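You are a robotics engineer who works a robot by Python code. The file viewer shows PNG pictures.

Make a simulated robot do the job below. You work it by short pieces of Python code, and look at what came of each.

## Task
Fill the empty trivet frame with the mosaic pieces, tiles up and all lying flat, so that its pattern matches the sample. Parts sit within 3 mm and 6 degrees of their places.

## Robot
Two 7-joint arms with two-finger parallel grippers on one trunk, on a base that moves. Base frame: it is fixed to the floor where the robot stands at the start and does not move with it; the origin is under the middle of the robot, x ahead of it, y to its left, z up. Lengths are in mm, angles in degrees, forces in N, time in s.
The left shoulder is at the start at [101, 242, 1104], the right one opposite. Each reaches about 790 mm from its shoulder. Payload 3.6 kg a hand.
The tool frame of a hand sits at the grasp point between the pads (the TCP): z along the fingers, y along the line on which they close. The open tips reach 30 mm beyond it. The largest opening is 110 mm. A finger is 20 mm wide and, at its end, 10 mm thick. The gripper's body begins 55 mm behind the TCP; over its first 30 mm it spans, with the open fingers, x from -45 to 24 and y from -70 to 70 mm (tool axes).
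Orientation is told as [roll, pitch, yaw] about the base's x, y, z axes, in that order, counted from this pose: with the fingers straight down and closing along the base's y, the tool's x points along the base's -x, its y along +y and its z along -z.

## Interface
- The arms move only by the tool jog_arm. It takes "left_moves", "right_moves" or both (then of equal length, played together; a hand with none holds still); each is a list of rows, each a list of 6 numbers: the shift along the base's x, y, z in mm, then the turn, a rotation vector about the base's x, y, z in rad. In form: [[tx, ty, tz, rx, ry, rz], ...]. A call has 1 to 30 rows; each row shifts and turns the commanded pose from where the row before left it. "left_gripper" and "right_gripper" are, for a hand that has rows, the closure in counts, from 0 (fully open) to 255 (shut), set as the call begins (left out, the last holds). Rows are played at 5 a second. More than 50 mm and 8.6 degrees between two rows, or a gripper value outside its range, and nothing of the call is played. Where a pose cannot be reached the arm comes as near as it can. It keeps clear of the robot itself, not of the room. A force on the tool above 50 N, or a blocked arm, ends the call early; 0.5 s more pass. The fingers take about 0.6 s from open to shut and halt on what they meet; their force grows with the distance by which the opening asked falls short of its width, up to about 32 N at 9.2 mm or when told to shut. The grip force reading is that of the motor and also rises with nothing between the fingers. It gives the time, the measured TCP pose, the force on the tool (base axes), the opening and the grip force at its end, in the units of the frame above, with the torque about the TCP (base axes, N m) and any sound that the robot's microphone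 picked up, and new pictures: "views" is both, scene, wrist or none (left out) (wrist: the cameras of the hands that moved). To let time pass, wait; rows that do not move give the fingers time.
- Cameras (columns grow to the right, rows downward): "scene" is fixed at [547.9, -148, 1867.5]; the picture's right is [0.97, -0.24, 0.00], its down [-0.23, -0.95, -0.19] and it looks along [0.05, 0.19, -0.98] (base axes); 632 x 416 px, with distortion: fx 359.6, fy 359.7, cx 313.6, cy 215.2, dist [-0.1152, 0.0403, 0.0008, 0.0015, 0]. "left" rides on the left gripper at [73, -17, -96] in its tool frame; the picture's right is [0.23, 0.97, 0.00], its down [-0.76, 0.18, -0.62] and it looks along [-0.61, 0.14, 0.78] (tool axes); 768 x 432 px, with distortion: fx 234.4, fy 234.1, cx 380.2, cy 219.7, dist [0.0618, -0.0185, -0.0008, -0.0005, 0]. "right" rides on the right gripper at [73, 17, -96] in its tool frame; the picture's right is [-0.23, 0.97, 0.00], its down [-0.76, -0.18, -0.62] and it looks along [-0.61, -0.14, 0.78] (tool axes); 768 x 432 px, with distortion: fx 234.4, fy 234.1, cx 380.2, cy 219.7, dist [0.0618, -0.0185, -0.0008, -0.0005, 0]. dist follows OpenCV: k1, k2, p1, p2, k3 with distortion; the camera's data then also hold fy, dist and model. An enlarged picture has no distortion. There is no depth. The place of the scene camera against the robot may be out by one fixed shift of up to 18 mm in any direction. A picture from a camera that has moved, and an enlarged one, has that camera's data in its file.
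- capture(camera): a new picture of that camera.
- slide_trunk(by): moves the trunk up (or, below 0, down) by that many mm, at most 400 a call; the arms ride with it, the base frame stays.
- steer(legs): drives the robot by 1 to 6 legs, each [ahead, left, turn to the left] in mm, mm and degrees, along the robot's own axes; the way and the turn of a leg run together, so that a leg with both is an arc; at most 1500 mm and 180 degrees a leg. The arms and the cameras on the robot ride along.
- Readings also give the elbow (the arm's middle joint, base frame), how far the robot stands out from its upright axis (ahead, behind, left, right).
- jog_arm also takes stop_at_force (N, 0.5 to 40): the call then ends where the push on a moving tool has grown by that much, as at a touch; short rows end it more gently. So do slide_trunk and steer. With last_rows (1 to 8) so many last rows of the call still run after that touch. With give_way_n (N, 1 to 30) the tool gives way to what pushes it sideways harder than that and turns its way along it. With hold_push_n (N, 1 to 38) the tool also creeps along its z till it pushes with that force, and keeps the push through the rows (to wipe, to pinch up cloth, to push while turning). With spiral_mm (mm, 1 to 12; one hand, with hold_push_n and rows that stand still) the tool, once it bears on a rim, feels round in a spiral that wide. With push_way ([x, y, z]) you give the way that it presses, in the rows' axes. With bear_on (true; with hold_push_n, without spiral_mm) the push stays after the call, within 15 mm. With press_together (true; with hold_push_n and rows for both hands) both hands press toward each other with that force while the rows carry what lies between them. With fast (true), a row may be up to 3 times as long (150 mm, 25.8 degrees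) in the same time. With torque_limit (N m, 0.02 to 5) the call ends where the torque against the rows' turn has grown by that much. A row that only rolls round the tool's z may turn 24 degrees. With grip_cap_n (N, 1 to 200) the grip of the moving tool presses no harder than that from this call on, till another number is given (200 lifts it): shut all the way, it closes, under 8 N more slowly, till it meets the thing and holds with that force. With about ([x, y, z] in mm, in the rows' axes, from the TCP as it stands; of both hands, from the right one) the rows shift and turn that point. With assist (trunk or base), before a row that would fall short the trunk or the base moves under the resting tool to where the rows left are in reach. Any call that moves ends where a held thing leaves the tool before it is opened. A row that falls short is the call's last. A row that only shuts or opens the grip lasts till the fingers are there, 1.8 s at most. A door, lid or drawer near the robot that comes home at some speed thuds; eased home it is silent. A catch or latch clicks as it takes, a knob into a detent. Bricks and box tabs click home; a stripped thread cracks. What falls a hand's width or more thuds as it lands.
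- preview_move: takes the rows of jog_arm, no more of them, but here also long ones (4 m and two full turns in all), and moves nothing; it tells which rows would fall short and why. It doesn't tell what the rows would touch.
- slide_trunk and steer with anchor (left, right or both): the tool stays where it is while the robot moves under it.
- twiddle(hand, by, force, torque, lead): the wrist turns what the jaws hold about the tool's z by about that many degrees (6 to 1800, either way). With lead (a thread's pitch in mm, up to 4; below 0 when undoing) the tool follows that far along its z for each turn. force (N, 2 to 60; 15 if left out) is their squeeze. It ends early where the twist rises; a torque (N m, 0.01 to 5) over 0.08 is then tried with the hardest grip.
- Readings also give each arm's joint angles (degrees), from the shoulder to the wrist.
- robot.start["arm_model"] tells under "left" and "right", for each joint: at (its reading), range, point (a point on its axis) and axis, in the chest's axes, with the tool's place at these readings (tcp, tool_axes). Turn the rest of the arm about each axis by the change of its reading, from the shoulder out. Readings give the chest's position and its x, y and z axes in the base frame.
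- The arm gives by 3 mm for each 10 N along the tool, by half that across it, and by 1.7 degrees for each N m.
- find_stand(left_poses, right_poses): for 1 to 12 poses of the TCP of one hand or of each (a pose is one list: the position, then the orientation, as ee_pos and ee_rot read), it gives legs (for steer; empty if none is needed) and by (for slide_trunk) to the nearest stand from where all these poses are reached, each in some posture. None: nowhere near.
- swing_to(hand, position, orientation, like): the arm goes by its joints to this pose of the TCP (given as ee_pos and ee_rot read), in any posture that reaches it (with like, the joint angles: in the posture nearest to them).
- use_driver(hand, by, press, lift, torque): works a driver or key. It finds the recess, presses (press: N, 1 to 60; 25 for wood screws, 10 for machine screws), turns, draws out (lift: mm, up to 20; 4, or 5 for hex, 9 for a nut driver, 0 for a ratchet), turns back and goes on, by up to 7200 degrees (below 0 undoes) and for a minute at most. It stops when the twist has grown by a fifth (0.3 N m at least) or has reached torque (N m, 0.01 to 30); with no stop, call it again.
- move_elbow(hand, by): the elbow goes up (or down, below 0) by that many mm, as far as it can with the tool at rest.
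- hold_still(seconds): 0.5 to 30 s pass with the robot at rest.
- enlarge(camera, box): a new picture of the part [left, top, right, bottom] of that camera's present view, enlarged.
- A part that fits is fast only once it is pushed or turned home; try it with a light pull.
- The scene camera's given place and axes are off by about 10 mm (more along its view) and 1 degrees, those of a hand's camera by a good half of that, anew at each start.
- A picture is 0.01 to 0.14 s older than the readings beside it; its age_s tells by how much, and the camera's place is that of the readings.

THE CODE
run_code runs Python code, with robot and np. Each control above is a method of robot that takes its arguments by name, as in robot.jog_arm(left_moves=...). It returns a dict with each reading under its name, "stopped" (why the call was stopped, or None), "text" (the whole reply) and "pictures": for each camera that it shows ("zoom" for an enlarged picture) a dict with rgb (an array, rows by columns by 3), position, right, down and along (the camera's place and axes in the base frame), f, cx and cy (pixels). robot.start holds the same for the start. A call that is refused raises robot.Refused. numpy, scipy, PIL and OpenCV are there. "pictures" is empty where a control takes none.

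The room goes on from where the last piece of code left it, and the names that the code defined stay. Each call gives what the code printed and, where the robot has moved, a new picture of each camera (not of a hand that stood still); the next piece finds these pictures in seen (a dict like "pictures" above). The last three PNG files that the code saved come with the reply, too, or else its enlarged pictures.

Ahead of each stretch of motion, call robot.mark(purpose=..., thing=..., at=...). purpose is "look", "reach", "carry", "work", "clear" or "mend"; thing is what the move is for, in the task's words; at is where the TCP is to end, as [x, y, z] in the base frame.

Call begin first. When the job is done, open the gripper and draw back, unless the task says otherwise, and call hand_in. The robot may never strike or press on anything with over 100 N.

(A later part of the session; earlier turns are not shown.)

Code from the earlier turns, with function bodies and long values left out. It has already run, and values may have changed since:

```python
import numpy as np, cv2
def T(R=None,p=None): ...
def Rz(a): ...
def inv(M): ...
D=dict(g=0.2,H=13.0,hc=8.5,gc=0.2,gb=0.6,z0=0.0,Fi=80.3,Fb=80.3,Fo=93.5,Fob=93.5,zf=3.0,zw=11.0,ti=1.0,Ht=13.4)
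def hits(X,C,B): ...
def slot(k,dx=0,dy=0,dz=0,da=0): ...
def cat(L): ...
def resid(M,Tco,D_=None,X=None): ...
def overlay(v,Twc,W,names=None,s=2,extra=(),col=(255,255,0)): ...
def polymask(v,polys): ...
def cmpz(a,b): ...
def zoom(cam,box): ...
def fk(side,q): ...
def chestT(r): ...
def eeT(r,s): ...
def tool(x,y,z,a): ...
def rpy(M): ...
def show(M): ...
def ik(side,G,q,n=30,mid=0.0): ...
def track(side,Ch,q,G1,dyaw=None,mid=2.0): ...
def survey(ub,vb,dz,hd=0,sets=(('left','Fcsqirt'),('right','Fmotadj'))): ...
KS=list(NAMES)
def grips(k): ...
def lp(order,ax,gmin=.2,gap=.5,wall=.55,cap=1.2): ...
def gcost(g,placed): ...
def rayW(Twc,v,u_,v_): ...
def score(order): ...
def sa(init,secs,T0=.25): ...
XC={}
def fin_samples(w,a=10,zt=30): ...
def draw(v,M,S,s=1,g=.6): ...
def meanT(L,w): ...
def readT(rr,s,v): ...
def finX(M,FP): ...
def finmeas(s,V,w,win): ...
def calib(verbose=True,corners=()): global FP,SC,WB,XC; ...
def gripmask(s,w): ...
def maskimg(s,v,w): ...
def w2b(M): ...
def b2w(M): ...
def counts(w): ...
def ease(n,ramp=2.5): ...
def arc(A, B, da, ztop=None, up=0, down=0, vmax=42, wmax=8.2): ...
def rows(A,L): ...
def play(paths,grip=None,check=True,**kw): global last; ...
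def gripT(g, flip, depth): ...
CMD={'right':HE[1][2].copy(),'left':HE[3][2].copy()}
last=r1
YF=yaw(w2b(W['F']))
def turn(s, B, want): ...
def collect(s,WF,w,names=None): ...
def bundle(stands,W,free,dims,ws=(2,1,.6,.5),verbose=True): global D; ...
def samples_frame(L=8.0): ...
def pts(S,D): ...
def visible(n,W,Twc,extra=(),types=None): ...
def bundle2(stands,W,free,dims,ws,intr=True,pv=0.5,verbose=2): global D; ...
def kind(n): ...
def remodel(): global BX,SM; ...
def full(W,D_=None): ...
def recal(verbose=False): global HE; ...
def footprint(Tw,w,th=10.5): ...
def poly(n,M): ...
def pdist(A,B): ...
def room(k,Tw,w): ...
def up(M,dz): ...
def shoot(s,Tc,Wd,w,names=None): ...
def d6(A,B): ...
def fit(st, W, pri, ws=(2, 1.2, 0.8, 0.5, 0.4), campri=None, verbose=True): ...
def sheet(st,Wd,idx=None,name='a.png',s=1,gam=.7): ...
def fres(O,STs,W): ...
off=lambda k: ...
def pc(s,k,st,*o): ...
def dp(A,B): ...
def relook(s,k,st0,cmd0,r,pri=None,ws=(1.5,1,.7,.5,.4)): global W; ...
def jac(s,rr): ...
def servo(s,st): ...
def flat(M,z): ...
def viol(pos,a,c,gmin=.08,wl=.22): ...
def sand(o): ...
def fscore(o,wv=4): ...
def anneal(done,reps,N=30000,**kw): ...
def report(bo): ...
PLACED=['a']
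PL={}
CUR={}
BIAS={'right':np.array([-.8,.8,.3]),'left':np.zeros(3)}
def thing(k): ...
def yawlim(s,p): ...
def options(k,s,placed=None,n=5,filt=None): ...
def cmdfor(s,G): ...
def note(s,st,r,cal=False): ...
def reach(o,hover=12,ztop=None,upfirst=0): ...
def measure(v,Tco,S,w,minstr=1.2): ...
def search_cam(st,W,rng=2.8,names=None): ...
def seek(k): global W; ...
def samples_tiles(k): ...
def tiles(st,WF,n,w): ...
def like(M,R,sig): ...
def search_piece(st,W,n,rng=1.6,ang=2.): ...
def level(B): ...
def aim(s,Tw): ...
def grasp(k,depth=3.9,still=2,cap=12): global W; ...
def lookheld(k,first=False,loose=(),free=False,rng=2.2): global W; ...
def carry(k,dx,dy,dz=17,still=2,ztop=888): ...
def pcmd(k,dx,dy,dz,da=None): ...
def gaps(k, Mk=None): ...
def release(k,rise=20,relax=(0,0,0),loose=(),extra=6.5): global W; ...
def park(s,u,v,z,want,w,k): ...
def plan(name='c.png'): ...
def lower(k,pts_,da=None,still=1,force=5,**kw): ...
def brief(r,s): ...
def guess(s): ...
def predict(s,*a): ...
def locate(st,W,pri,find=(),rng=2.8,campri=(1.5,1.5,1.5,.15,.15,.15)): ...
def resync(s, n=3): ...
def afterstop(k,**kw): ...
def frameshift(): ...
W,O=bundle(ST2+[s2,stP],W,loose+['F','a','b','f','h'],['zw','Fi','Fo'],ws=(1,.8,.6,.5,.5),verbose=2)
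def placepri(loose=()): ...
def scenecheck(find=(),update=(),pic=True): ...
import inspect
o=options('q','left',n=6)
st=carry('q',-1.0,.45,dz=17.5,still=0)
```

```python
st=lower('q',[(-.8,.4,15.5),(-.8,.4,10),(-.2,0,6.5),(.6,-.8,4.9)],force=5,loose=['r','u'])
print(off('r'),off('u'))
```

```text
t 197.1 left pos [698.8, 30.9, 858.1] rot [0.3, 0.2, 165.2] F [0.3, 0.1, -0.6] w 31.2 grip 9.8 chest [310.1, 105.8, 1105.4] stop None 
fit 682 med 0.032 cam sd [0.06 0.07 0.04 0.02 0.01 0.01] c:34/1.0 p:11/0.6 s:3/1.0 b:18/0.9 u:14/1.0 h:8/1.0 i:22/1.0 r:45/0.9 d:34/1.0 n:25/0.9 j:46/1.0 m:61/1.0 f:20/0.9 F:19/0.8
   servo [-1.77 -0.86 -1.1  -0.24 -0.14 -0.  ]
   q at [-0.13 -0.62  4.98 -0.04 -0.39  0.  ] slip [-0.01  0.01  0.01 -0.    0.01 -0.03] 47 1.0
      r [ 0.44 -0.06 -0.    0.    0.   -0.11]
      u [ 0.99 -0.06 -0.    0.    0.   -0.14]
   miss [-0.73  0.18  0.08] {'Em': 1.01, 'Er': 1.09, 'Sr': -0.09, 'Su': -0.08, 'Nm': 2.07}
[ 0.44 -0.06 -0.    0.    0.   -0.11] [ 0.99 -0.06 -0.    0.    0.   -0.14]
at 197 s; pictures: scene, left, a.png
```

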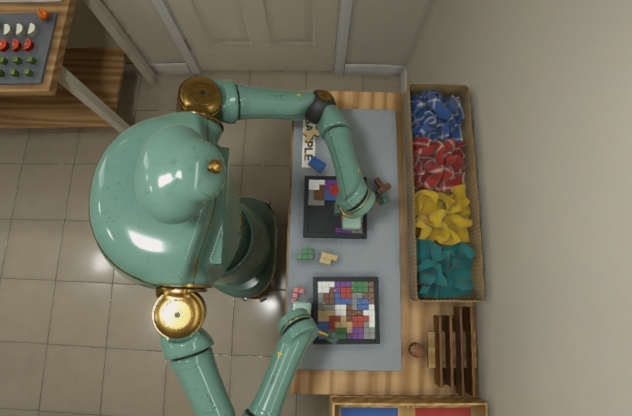

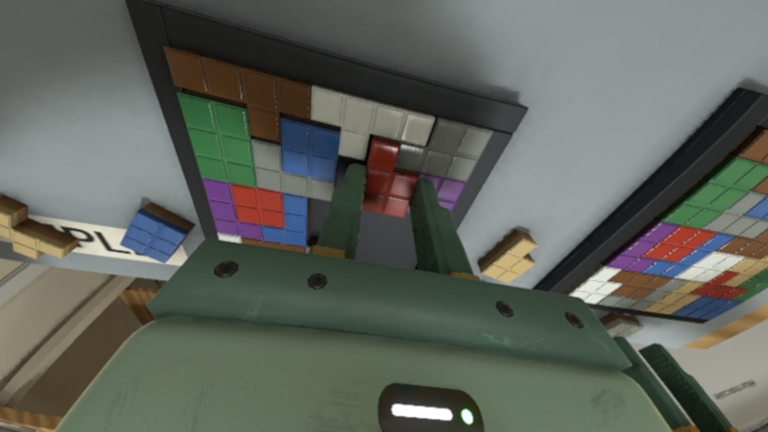

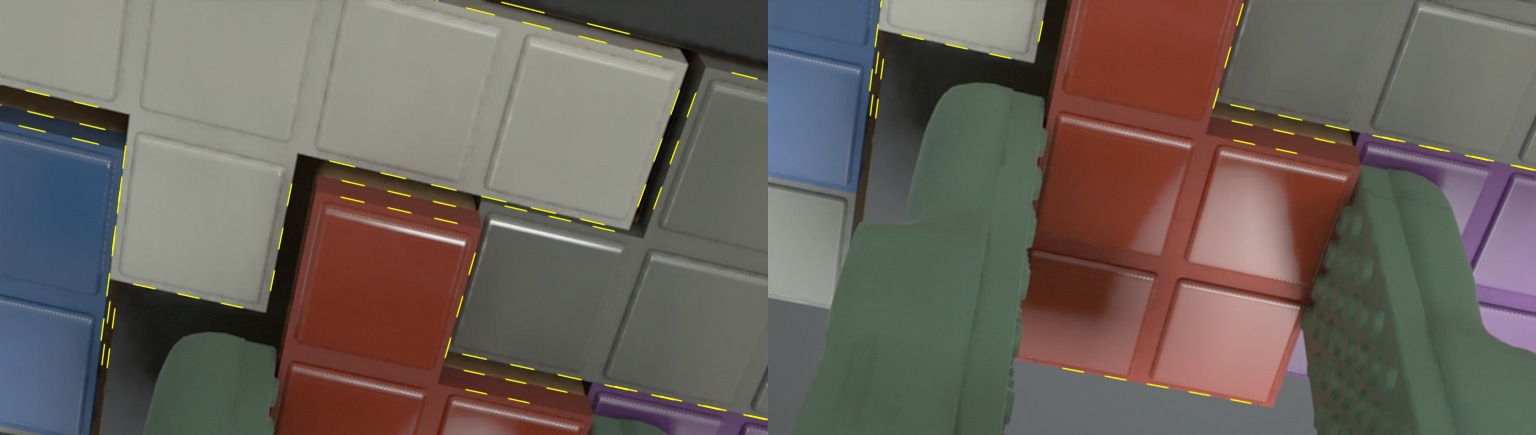

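```python
st=lower('q',[(.85,-.95,4.9)],force=5,loose=['r','u'])
st=release('q',rise=15,relax=(0,0,.3),loose=['r','u'])
sheet(st,W,[0,1],'b.png')
o=options('l','left',n=8)
```

```text
t 198.2 left pos [701.0, 31.8, 858.0] rot [0.3, -0.1, 165.3] F [-1.9, 0.7, -0.9] w 31.2 grip 9.4 chest [310.3, 105.2, 1106.6] stop None 
fit 635 med 0.032 cam sd [0.06 0.07 0.04 0.03 0.01 0.01] c:36/1.0 p:10/0.5 s:2/1.0 b:14/1.0 u:4/1.0 h:5/0.8 i:22/1.0 r:30/0.9 d:35/1.0 n:25/0.9 j:47/0.9 m:50/1.0 f:14/0.9 F:16/0.9
   servo [-1.17 -0.77 -0.88 -0.2   0.13 -0.03]
   q at [ 1.21 -0.73  5.11 -0.07 -0.11 -0.03] slip [-0.02  0.03  0.   -0.    0.   -0.08] 36 1.0
      r [ 0.45 -0.19 -0.    0.    0.   -0.1 ]
      u [ 0.95 -0.13 -0.    0.    0.   -0.16]
   miss [0.36 0.22 0.21] {'Em': -0.26, 'Er': -0.24, 'Sr': -0.08, 'Su': -0.12, 'Nm': 2.17}
t 199.8 left pos [700.4, 29.2, 873.4] rot [0.2, 0.0, 165.2] F [-0.4, -1.5, 0.2] w 38.1 grip 0.0 chest [310.4, 105.1, 1106.6] stop None 
fit 883 med 0.03 cam sd [0.06 0.07 0.03 0.02 0.01 0.01] c:36/0.9 p:21/0.8 s:13/1.0 b:22/1.0 u:35/1.0 q:52/1.0 h:5/0.8 i:26/1.0 r:60/0.9 d:34/1.0 n:25/0.9 j:42/0.9 m:56/1.0 f:17/0.9 F:19/0.9
   servo [-1.24 -1.35 -0.79 -0.19  0.13 -0.03]
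  laid q [ 0.26  1.04 -0.    0.   -0.   -0.29] flatness [ 0.04  0.    0.03 -0.01 -0.16  0.02] {'Em': 0.65, 'Er': 0.65, 'Sr': 1.6, 'Su': 1.08, 'Nm': 0.46}
      r [ 0.43 -0.2  -0.    0.    0.    0.05]
      u [ 0.99  0.37 -0.    0.    0.    0.08]
l left limits [-265.   79.] [-294.   50.]
  0 cost 1.71 ax 0 c [ 6.4 -2. ] w 48 ov 16 drop True sym 0 pick -145 place -270 room (16.1, 'F')
  1 cost 2.16 ax 0 c [ 6.4 -2. ] w 48 ov 16 drop True sym 0 pick 34 place -90 room (16.1, 'F')
  2 cost 3.63 ax 1 c [11.4  0. ] w 16 ov 20 drop True sym 0 pick -55 place -180 room (16.6, 'F')
  3 cost 3.85 ax 1 c [-5.6  0. ] w 48 ov 14 drop True sym 0 pick -55 place -180 room (13.0, 'F')
  4 cost 6.58 ax 0 c [ -9.6 -21. ] w 16 ov 13 drop True sym 0 pick -145 place -270 room (49.0, 'F')
  5 cost 7.03 ax 0 c [ -9.6 -21. ] w 16 ov 13 drop True sym 0 pick 34 place -90 room (49.0, 'F')
at 200 s; pictures: scene, left, a.png, b.png
```

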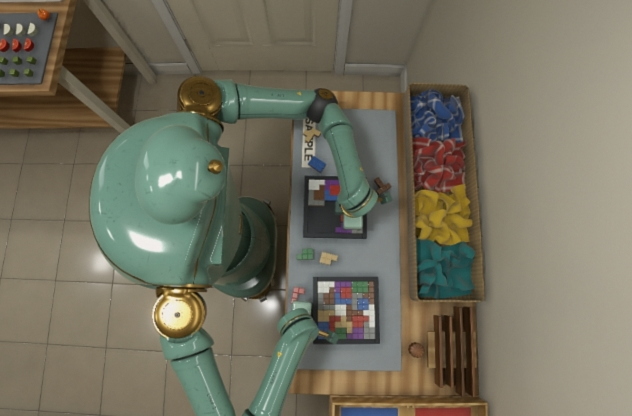

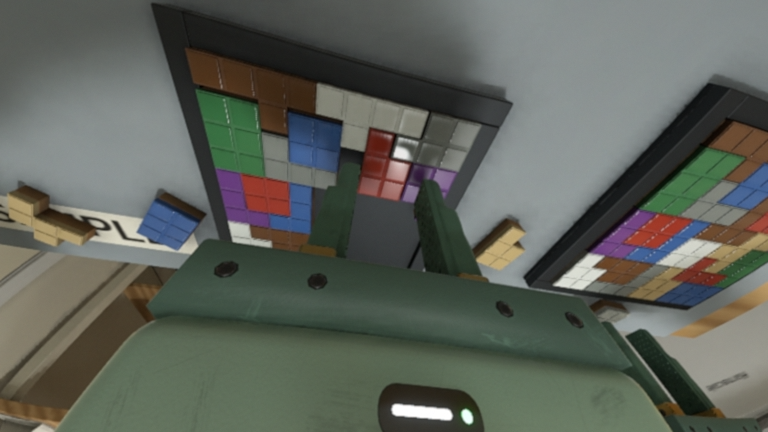

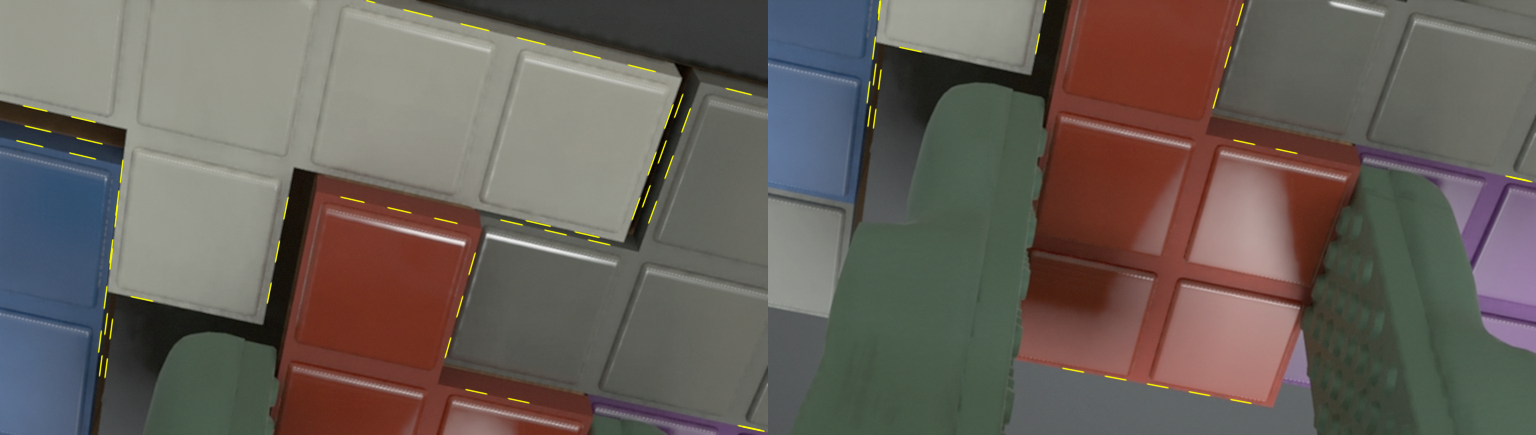

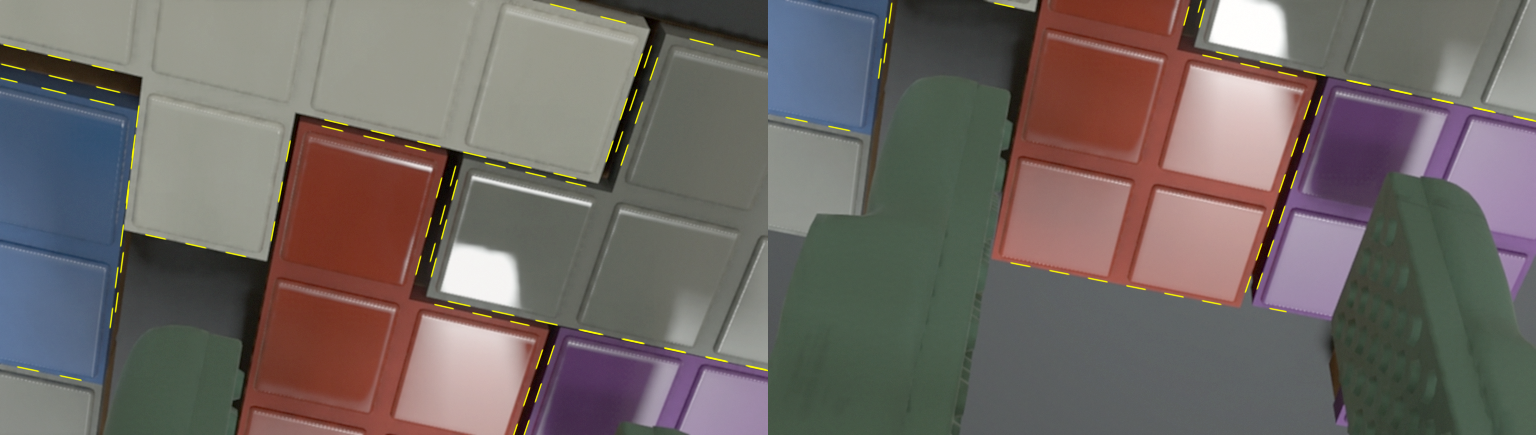

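```python
import dis,types
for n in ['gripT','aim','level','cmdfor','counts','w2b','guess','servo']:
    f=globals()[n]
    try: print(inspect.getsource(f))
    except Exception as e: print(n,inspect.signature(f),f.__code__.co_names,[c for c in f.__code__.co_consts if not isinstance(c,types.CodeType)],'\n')
def short(f): print(' '.join(str(i.argrepr) if i.argrepr else i.opname.lower() for i in dis.get_instructions(f) if i.opname not in('PUSH_NULL','RESUME','CACHE','PRECALL')).replace('NULL + ','').replace(' + NULL',''))
short(gripT);print();short(aim);print();short(pcmd);print();short(seek);print();short(grasp)
print(inv(W['F'])@CUR['left'][1]@inv(XC['left']) if isinstance(CUR['left'][1],np.ndarray) else CUR['left'][1].keys())
```

```text
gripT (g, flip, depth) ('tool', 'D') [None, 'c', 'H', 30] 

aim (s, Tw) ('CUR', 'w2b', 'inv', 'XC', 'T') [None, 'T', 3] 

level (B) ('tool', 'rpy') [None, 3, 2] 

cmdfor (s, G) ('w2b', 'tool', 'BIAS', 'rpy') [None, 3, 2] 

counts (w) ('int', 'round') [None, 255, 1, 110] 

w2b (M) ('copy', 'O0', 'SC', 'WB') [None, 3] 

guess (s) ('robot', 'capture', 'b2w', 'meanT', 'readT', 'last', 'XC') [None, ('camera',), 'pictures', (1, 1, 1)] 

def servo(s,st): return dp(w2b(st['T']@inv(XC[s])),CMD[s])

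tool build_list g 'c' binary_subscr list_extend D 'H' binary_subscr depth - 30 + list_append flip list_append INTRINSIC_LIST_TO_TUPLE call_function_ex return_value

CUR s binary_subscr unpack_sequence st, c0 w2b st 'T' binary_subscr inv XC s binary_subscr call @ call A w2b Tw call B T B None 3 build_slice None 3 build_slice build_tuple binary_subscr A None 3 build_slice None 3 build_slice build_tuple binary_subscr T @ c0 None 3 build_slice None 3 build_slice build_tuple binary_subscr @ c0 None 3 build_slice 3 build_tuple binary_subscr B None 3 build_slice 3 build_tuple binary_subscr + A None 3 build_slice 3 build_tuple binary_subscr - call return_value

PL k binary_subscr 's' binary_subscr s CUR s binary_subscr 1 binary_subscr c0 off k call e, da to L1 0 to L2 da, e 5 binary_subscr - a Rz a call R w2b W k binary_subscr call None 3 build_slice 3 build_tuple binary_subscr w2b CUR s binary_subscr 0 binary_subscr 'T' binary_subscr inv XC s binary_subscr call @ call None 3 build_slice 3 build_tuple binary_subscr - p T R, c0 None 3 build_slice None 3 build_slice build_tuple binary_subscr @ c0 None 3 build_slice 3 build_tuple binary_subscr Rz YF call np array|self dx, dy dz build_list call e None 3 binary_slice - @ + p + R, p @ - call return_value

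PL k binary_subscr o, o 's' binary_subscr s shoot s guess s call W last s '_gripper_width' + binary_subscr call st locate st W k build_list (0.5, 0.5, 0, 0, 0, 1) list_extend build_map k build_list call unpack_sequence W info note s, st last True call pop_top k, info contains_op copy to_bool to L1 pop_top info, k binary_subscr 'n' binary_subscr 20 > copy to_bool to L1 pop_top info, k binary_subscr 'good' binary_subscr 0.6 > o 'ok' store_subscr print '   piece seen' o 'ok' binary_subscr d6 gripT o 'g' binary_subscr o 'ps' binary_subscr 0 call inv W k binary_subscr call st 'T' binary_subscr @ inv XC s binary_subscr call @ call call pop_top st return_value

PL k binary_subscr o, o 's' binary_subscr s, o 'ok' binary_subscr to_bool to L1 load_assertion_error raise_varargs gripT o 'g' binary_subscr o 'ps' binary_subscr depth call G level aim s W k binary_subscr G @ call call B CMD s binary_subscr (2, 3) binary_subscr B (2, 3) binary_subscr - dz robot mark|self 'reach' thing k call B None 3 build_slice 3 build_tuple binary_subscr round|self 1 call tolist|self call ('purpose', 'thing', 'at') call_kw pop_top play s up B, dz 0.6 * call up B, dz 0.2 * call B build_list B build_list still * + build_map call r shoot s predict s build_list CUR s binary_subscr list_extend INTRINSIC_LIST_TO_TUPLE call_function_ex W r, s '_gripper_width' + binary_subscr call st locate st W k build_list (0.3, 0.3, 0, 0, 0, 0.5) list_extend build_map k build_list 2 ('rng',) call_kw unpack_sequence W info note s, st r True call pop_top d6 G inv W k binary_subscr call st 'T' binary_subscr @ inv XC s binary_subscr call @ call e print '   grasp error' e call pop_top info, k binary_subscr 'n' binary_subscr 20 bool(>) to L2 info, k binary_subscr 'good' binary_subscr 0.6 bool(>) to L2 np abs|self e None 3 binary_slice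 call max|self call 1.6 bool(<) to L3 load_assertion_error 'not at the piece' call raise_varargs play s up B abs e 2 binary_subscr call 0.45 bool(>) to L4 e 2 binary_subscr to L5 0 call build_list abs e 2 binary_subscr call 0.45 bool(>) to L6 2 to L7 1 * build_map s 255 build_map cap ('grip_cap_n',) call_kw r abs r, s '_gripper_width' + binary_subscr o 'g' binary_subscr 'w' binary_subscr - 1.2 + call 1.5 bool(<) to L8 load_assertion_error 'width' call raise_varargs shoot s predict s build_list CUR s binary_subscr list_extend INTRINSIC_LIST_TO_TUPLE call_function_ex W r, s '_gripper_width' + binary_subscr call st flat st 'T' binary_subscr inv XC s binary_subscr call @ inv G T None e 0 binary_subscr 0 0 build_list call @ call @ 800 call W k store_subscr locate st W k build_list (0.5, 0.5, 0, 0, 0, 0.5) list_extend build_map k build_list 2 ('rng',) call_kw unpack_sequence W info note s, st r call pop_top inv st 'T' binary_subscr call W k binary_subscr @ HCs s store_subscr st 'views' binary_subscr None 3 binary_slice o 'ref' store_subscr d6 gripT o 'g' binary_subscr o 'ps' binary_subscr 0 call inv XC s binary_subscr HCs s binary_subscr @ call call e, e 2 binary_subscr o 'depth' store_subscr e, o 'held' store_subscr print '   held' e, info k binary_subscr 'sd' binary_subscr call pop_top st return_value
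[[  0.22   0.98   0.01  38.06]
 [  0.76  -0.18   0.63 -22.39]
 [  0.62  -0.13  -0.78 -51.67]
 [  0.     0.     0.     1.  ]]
at 200 s; pictures: none, as the robot has not moved
```

```python
def hand(s):
    M=inv(W['F'])@CUR[s][0]['T']@inv(XC[s]);tip=M[:3,3]+30*M[:3,2]
    return np.array([tip[0],tip[1],D['zf']+D['H']-tip[2]])
def hcmd(s,x,y,dep):
    c0=CUR[s][1];d=np.array([x,y,dep])-hand(s);d[2]*=-1
    return T(c0[:3,:3],c0[:3,3]+Rz(YF)@d)
def lookhand(s,loose=()):
    global W
    st=shoot(s,guess(s),W,last[s+'_gripper_width']);W,info=locate(st,W,placepri(loose),list(loose));note(s,st,last)
    print('   tips at',hand(s),*['\n     %s %s'%(n,off(n)) for n in loose]);return st
print(hand('left'))
s='left';L=[hcmd(s,35,-48,-12),hcmd(s,32,-48,-7),hcmd(s,32,-47.7,-3),hcmd(s,32,-47.7,2.5)]
robot.mark(purpose='mend',thing=thing('q'),at=hcmd(s,32.6,-52.4,2.5)[:3,3].round(1).tolist())
r=play({s:L+[L[-1]]},{s:counts(70)},stop_at_force=5)
st=lookhand(s,'qu');sheet(st,W,[0,1],'a.png')
```

```text
[ 37.73 -33.19 -16.44]
t 201.8 left pos [691.1, 19.0, 854.2] rot [0.2, -0.1, 165.3] F [-0.6, -0.2, 0.3] w 69.6 grip 0.0 chest [310.4, 105.1, 1106.6] stop None 
fit 755 med 0.028 cam sd [0.06 0.06 0.03 0.02 0.01 0.01] c:31/1.0 p:4/0.2 s:2/1.0 b:14/1.0 u:81/1.0 q:76/1.0 i:17/1.0 r:53/0.9 d:36/1.0 n:4/0.8 j:26/1.0 m:46/1.0 f:12/0.9 F:20/0.9
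   servo [-0.88 -0.24 -0.93 -0.15  0.16 -0.03]
   tips at [ 32.06 -46.49   2.6 ] 
     q [ 0.27  1.   -0.    0.   -0.   -0.26] 
     u [ 0.97  0.35 -0.    0.    0.    0.14]
at 202 s; pictures: scene, left, a.png
```

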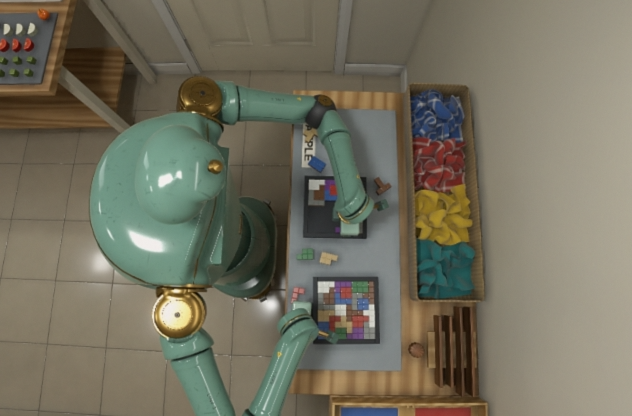

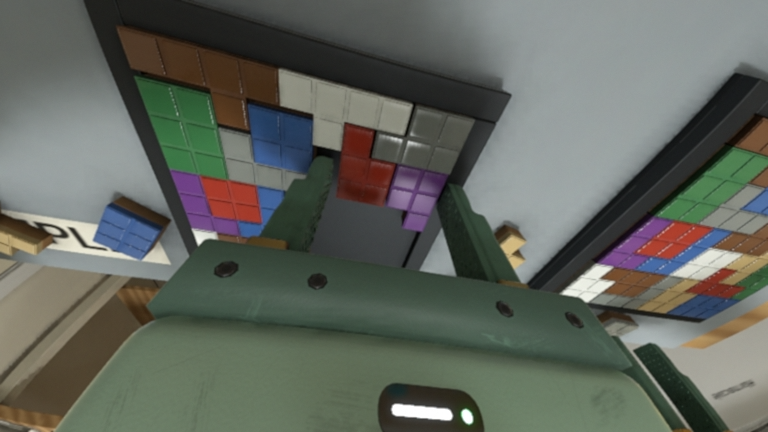

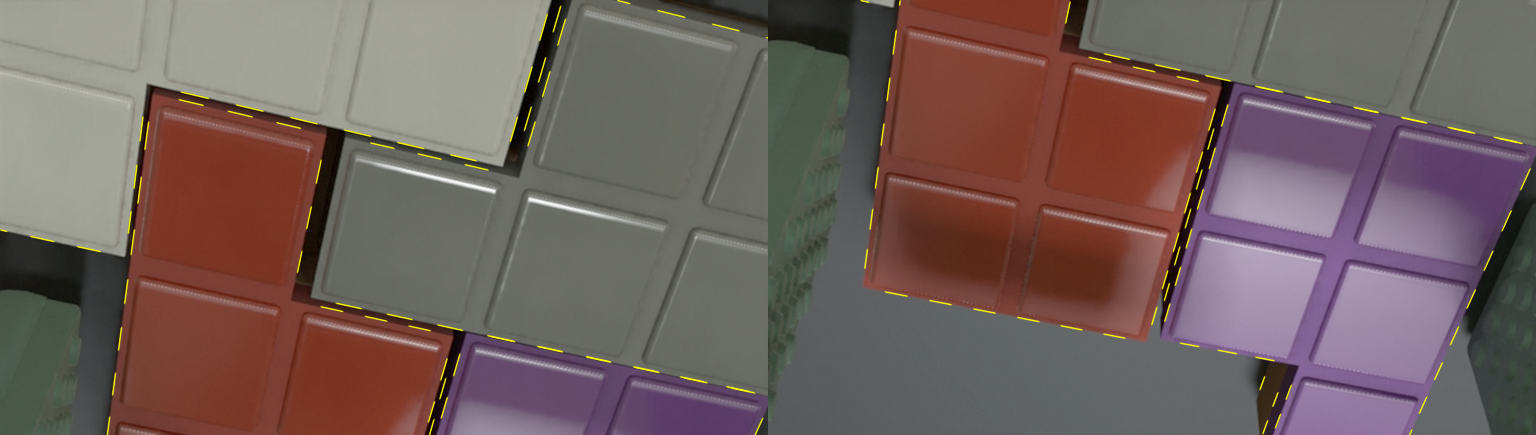

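```python
L=[hcmd(s,32,-49.8,2.6),hcmd(s,32.9,-52.4,2.6)]
r=play({s:L+[L[-1]]},stop_at_force=5)
st=lookhand(s,'qur');sheet(st,W,[0,1],'a.png');print(gaps('q'),gaps('u'))
```

```text
t 202.9 left pos [690.8, 11.8, 855.3] rot [0.3, -0.1, 165.1] F [-0.1, -0.3, 0.1] w 69.6 grip 0.1 chest [310.5, 105.1, 1106.6] stop None 
fit 769 med 0.03 cam sd [0.06 0.06 0.03 0.02 0.01 0.01] c:32/1.0 p:1/0.0 s:2/1.0 b:15/1.0 u:82/1.0 q:60/1.0 h:2/1.0 i:19/1.0 r:59/1.0 d:35/1.0 j:32/1.0 m:49/1.0 f:10/0.9 F:25/0.9
   servo [-0.72 -0.2  -0.87 -0.14  0.19 -0.05]
   tips at [ 33.03 -52.31   2.54] 
     q [ 0.49 -1.14 -0.    0.   -0.   -0.03] 
     u [ 0.94 -0.53 -0.    0.    0.    0.02] 
     r [ 0.36 -0.5  -0.    0.   -0.    0.13]
{'Em': 0.48, 'Er': 0.31, 'Sr': -0.16, 'Su': -0.12, 'Nm': 2.55} {'Er': -0.09, 'S#': -0.03, 'Nq': -0.12}
at 203 s; pictures: scene, left, a.png
```

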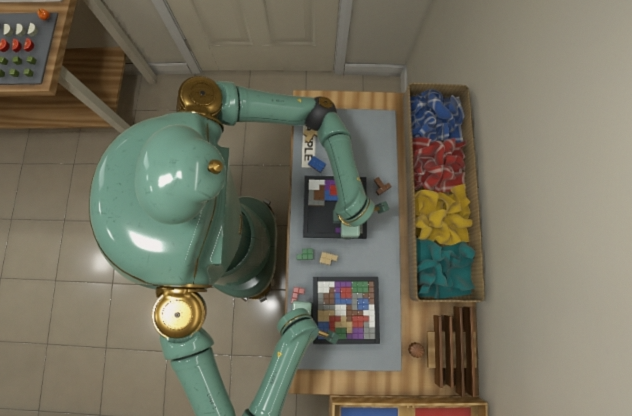

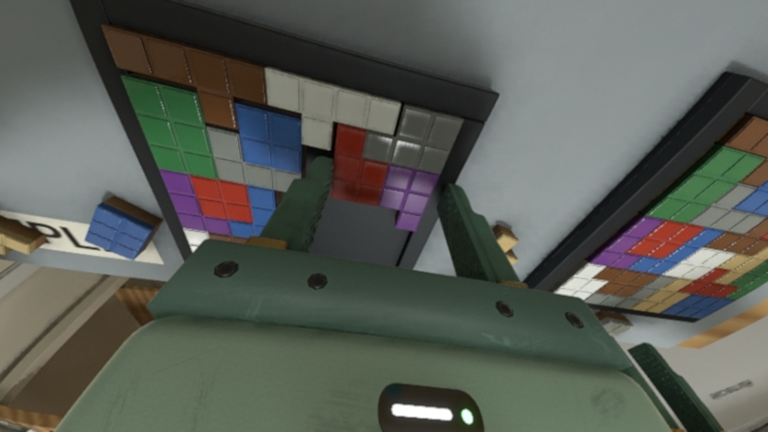

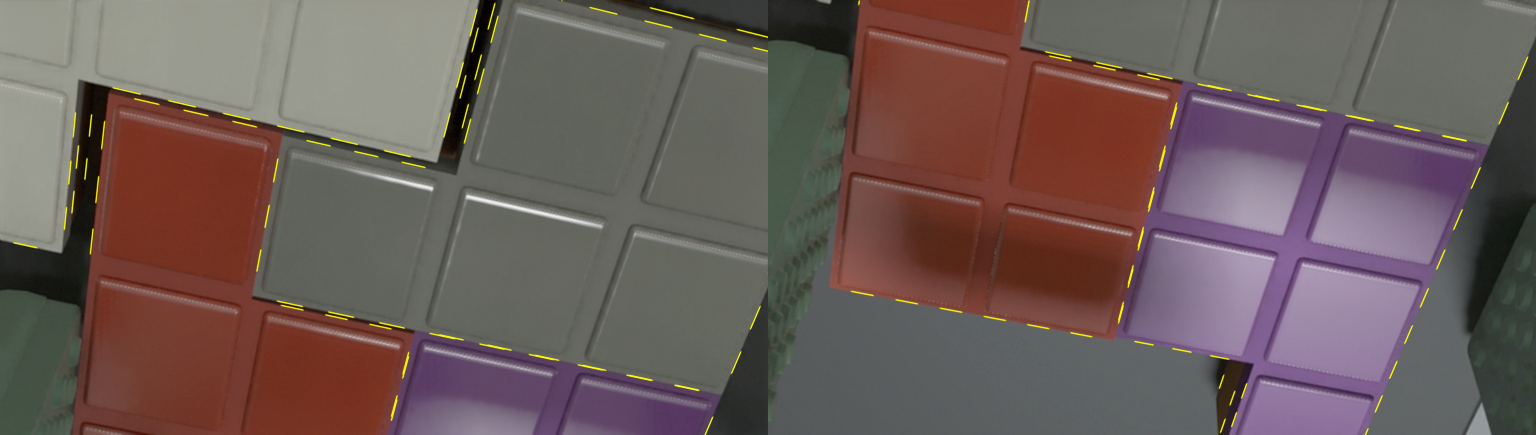

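```python
o=options('l','left',n=3)
robot.mark(purpose='clear',thing=thing('q'),at=hcmd(s,33,-51,-12)[:3,3].round(1).tolist())
play({s:[hcmd(s,33,-51.2,2.0),hcmd(s,33,-51,-4),hcmd(s,33,-51,-12)]})
reach(o[0],ztop=882); grasp('l',depth=2.7,still=1); st=carry('l',-2.4,-.3,dz=17.5,still=0); print(gaps('l')); sheet(st,W,[0,1],'a.png')
```

```text
l left limits [-265.   79.] [-294.   50.]
  0 cost 1.71 ax 0 c [ 6.4 -2. ] w 48 ov 16 drop True sym 0 pick -145 place -270 room (16.1, 'F')
  1 cost 2.16 ax 0 c [ 6.4 -2. ] w 48 ov 16 drop True sym 0 pick 34 place -90 room (16.1, 'F')
  2 cost 3.63 ax 1 c [11.4  0. ] w 16 ov 20 drop True sym 0 pick -55 place -180 room (16.6, 'F')
t 203.9 left pos [690.7, 14.2, 868.0] rot [0.3, -0.1, 165.1] F [0.0, 1.6, -0.1] w 69.6 grip 0.1 chest [310.4, 105.2, 1106.6] stop None 
t 205.8 left pos [825.4, 106.3, 863.8] rot [-0.1, -0.1, -160.5] F [-0.3, -0.5, -0.2] w 55.1 grip 0.1 chest [309.0, 105.5, 1106.2] stop None 
fit 172 med 0.025 cam sd [0.46 0.39 0.21 0.1  0.08 0.04] p:12/0.9 l:158/1.0 d:2/1.0
   servo [-0.38 -0.64 -0.84 -0.01  0.13 -0.13]
   piece seen True [ -0.01   1.01 -11.96   0.04  -0.13   0.26]
t 206.7 left pos [825.8, 107.5, 849.4] rot [0.0, -0.1, -160.6] F [0.2, -0.1, 0.7] w 55.1 grip 0.1 chest [309.0, 105.6, 1106.2] stop None 
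fit 181 med 0.021 cam sd [0.39 0.35 0.21 0.11 0.06 0.05] p:12/0.8 l:169/1.0
   servo [-0.85 -0.21 -1.18 -0.16  0.04 -0.39]
   grasp error [-0.25 -0.32  0.34 -0.13 -0.09  0.25]
t 208.2 left pos [825.1, 106.5, 849.2] rot [0.1, 0.2, -160.5] F [0.05, 0.0, -0.15] w 46.9 grip 9.3 chest [309.0, 105.6, 1106.2] stop None 
fit 159 med 0.022 cam sd [0.56 0.43 0.29 0.11 0.08 0.07] p:14/0.9 l:145/1.0
   servo [-1.1  -0.61 -1.24 -0.26 -0.1  -0.47]
   held [-0.13 -0.31  3.1  -0.28  0.01  0.19] [0.39 0.41 0.   0.   0.   0.1 ]
t 212.8 left pos [691.3, 55.5, 870.5] rot [0.3, 0.0, 75.0] F [0.3, -0.3, -0.1] w 46.9 grip 10.1 chest [309.0, 105.1, 1105.6] stop None 
fit 322 med 0.021 cam sd [0.15 0.19 0.06 0.06 0.04 0.03] c:14/0.8 b:4/0.5 u:26/1.0 q:39/1.0 h:28/0.9 i:46/1.0 r:20/1.0 t:10/0.6 g:25/1.0 j:17/1.0 m:27/1.0 f:26/0.9 F:40/0.9
   servo [-1.09 -1.9  -0.88 -0.03  0.3  -0.05]
   l at [-2.   -2.63 17.42 -0.1  -0.   -0.05] slip [-0.01  0.02  0.01 -0.01  0.01  0.  ] 145 1.0
{'Ei': 0.8, 'Em': 3.01, 'Eq': 2.99, 'Sq': -1.09, 'Nh': 4.23, 'Ni': 3.81, 'Nj': 3.68}
at 213 s; pictures: scene, left, a.png
```

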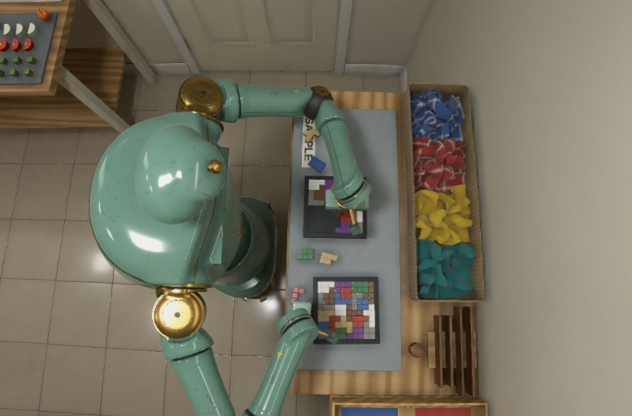

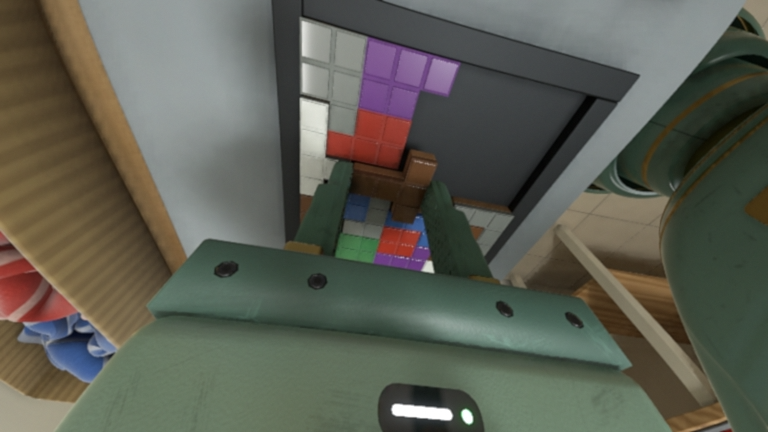

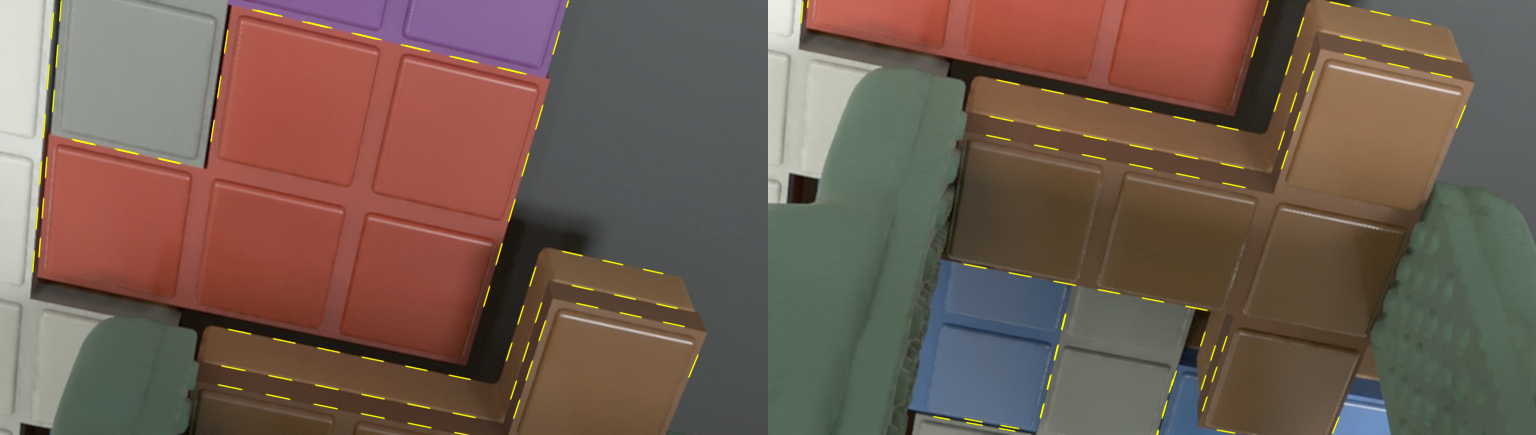

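```python
BIAS['left']=np.array([-1.,-.7,-.9])
Wi,Wj=W['i'].copy(),W['j'].copy()
W['i']=W['F']@slot('i',-.3,.7);W['j']=W['F']@slot('j',-.8,.55)
st=lower('l',[(-2.6,-.55,15.5),(-2.6,-.55,10),(-2.2,-.4,5),(-1,-.1,4.1),(.3,.2,4.1)],force=5,loose=['i','j'])
```

```text
t 214.5 left pos [693.8, 57.1, 858.0] rot [0.3, 0.0, 75.1] F [-2.0, 0.1, 0.8] w 46.8 grip 10.0 chest [308.8, 105.1, 1105.7] stop None 
fit 277 med 0.019 cam sd [0.14 0.17 0.07 0.06 0.04 0.03] u:27/1.0 q:57/0.8 h:16/1.0 i:38/1.0 r:20/1.0 g:21/1.0 j:19/1.0 m:27/1.0 f:14/1.0 F:38/1.0
   servo [-1.27 -1.32 -0.8   0.02  0.31  0.  ]
   l at [-0.04  0.73  4.21 -0.06  0.03  0.  ] slip [-0.01  0.02  0.01 -0.    0.01  0.01] 112 1.0
      i [-0.8   0.75 -0.    0.   -0.    0.52]
      j [-1.27  1.47  0.    0.    0.    0.66]
   miss [-0.34  0.53  0.11] {'Ei': -0.15, 'Em': 1.06, 'Eq': 1.03, 'Sq': 2.25, 'Nh': 0.93, 'Ni': 0.42, 'Nj': 1.06}
at 215 s; pictures: scene, left, a.png
```

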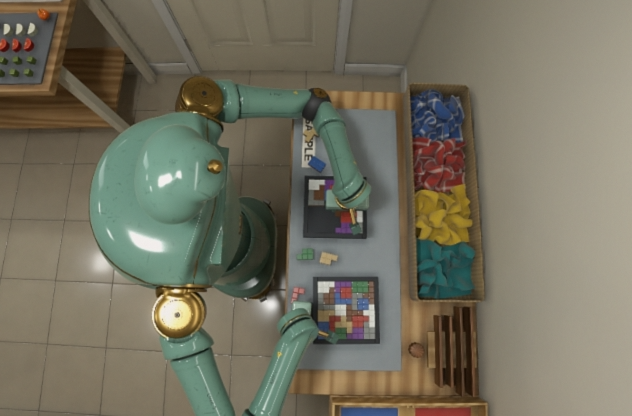

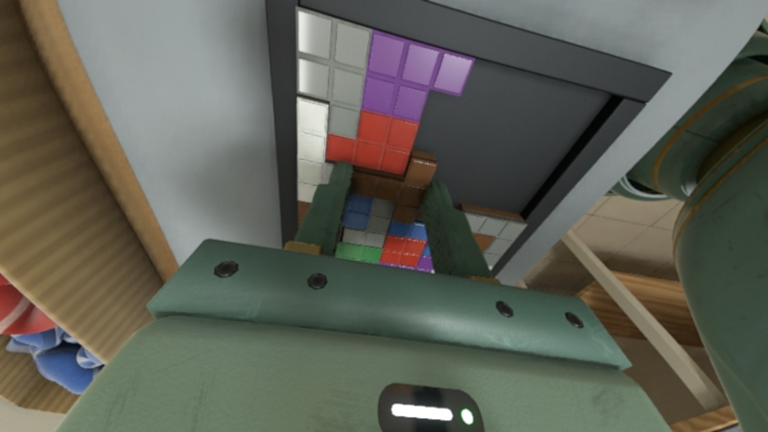

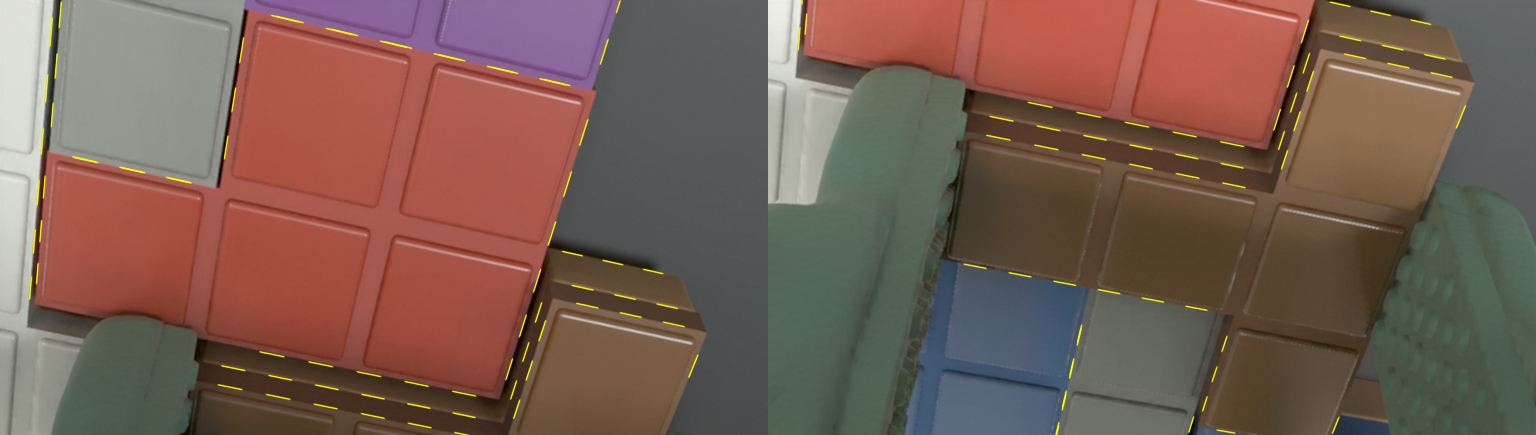

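```python
W['i']=W['F']@slot('i',.1,.75,0,.5);W['j']=W['F']@slot('j',-.4,.7,0,.5)
st=lower('l',[(1.0,.7,3.9)],force=6,loose=['i','j'],still=2)
```

```text
t 215.3 left pos [694.8, 56.9, 858.0] rot [0.2, 0.0, 74.8] F [-1.73, 1.54, 3.84] w 46.8 grip 10.0 chest [308.5, 105.3, 1105.7] stop None 
fit 269 med 0.021 cam sd [0.15 0.17 0.07 0.06 0.05 0.03] u:27/1.0 q:55/0.6 h:16/0.8 i:26/1.0 r:20/1.0 g:24/1.0 j:19/1.0 m:27/1.0 f:18/0.8 F:37/1.0
   servo [-1.28 -1.06 -0.53 -0.03  0.12 -0.28]
   l at [ 1.07  0.98  4.15 -0.06 -0.18 -0.28] slip [-0.02  0.02  0.   -0.    0.01  0.01] 101 1.0
      i [0.31 0.81 0.   0.   0.   1.24]
      j [-0.04  0.95  0.    0.   -0.    1.31]
   miss [0.07 0.28 0.25] {'Ei': -0.11, 'Em': -0.07, 'Eq': 0.01, 'Sq': 2.36, 'Nh': 0.63, 'Ni': 0.07, 'Nj': 0.19}
at 215 s; pictures: scene, a.png
```

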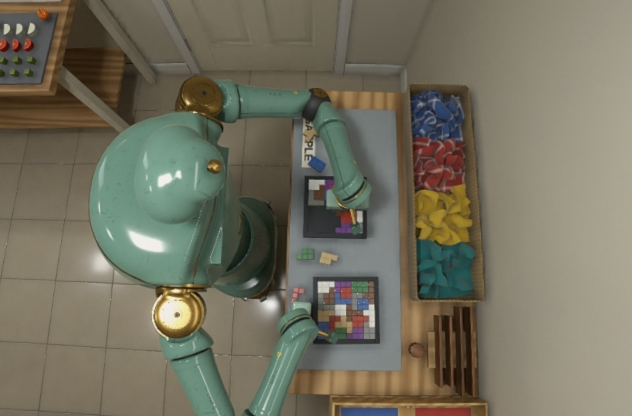

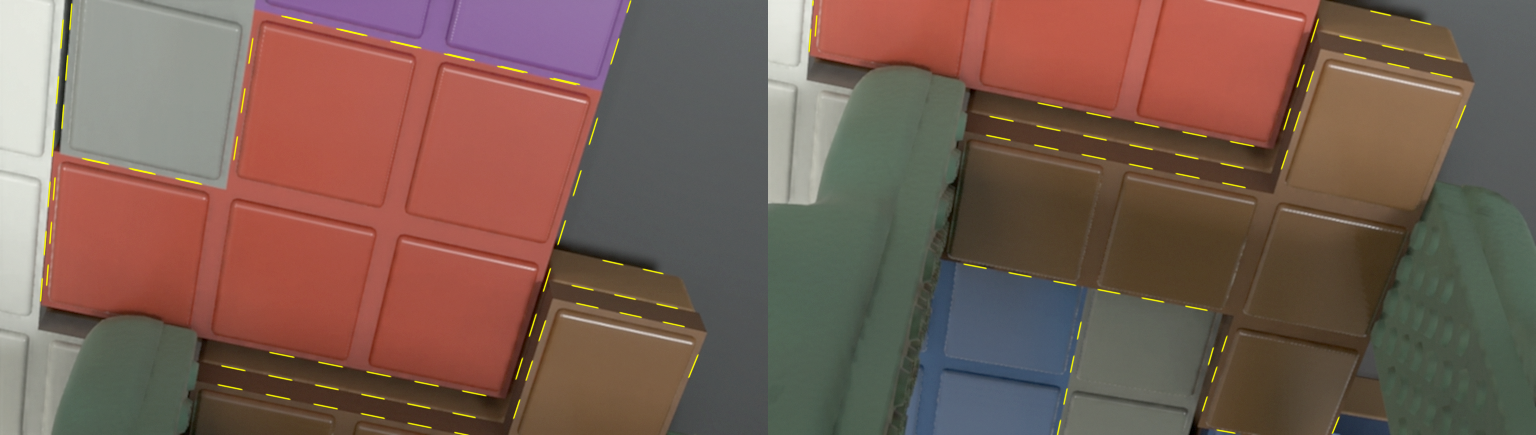

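```python
def ease_off(k,d):
    s=PL[k]['s'];c0=CMD[s];c1=T(c0[:3,:3],c0[:3,3]+Rz(YF)@np.array(d,float));play({s:[c1,c1]})
ease_off('l',(-.35,-.25,.7))
st=release('l',rise=15,loose=['i','j','q'],extra=5.5)
sheet(st,W,[0,1],'b.png')
os_=options('s','left',n=6); op=options('p','left',placed=[k for k in KS if k!='p'],n=8)
on=options('n','left',placed=PLACED+['k'],n=3);on=options('n','right',placed=PLACED+['k'],n=4)
```

```text
t 215.8 left pos [694.9, 56.8, 858.0] rot [0.4, 0.0, 74.9] F [-1.4, 0.1, 1.5] w 46.8 grip 9.8 chest [308.7, 105.2, 1105.6] stop None 
t 217.4 left pos [694.5, 56.7, 874.3] rot [0.4, 0.0, 74.9] F [-0.4, -0.9, 0.5] w 54.2 grip 0.0 chest [308.9, 105.0, 1105.7] stop None 
fit 514 med 0.022 cam sd [0.15 0.17 0.06 0.05 0.04 0.03] c:18/0.7 b:6/0.5 u:23/0.7 q:64/1.0 h:49/1.0 i:56/1.0 l:105/1.0 r:19/1.0 d:2/1.0 t:1/1.0 g:29/1.0 j:34/1.0 m:37/0.7 f:32/0.9 F:39/1.0
   servo [-0.91 -1.36 -0.68  0.12  0.31 -0.16]
  laid l [ 0.09  0.66 -0.    0.    0.   -0.23] flatness [ 0.02 -0.1   0.12 -0.17  0.09  0.03] {'Ei': 0.93, 'Em': 0.85, 'Eq': -0.18, 'Sq': 2.02, 'Nh': 0.92, 'Ni': 0.33, 'Nj': 0.45}
      i [0.37 0.73 0.   0.   0.   1.16]
      j [0.02 0.9  0.   0.   0.   1.28]
      q [-0.55 -1.04 -0.   -0.   -0.    0.29]
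s left limits [-289.   55.] [-312.   32.]
  0 cost 0.29 ax 0 c [0. 0.] w 32 ov 20 drop False sym 0 pick -212 place -270 room (8.2, 'F')
  1 cost 0.45 ax 0 c [0. 0.] w 32 ov 20 drop False sym 180 pick -212 place -90 room (8.2, 'F')
  2 cost 0.66 ax 1 c [0. 0.] w 48 ov 20 drop False sym 0 pick -122 place -180 room (10.0, 'F')
  3 cost 0.74 ax 0 c [0. 0.] w 32 ov 20 drop False sym 0 pick -32 place -90 room (8.2, 'F')
  4 cost 0.83 ax 1 c [0. 0.] w 48 ov 20 drop False sym 180 pick -122 place 0 room (10.0, 'F')
p left limits [-268.   76.] [-300.   44.]
  0 cost 1.61 ax 0 c [-3.2 -2. ] w 48 ov 16 drop True sym 0 pick -209 place -270 room (35.2, 's')
  1 cost 2.06 ax 0 c [-3.2 -2. ] w 48 ov 16 drop True sym 0 pick -29 place -90 room (35.2, 's')
  2 cost 2.49 ax 1 c [-8.2  8. ] w 32 ov 13 drop True sym 0 pick -119 place -180 room (45.4, 's')
  3 cost 2.94 ax 1 c [-8.2  8. ] w 32 ov 13 drop True sym 0 pick 60 place 0 room (45.4, 's')
  4 cost 6.48 ax 0 c [ 12.8 -21. ] w 16 ov 13 drop True sym 0 pick -209 place -270 room (50.5, 's')
  5 cost 6.93 ax 0 c [ 12.8 -21. ] w 16 ov 13 drop True sym 0 pick -29 place -90 room (50.5, 's')
  6 cost 7.77 ax 1 c [-24.2   0. ] w 16 ov 13 drop True sym 0 pick -119 place -180 room (31.9, 's')
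  7 cost 8.22 ax 1 c [-24.2   0. ] w 16 ov 13 drop True sym 0 pick 60 place 0 room (31.9, 's')
n left limits [-304.   40.] [-309.   35.]
  0 cost 0.57 ax 0 c [ -4.8 -14.6] w 32 ov 13 drop False sym 0 pick -283 place -270 room (4.7, 't')
  1 cost 0.95 ax 0 c [ -4.8 -14.6] w 32 ov 13 drop False sym 0 pick -103 place -90 room (4.7, 't')
  2 cost 1.24 ax 1 c [ 0.2 -1.6] w 32 ov 20 drop True sym 0 pick -193 place -180 room (19.2, 'S')
n right limits [-293.   51.] [-281.   63.]
  0 cost 0.74 ax 0 c [ -4.8 -14.6] w 32 ov 13 drop False sym 0 pick -103 place -90 room (4.7, 't')
  1 cost 1.07 ax 1 c [ 0.2 -1.6] w 32 ov 20 drop True sym 0 pick -193 place -180 room (19.2, 'S')
  2 cost 1.48 ax 1 c [ 0.2 -1.6] w 32 ov 20 drop True sym 0 pick -13 place 0 room (19.2, 'S')
  3 cost 2.41 ax 0 c [3.2 1.4] w 48 ov 12 drop True sym 0 pick -103 place -90 room (5.8, 't')
at 217 s; pictures: scene, left, b.png
```

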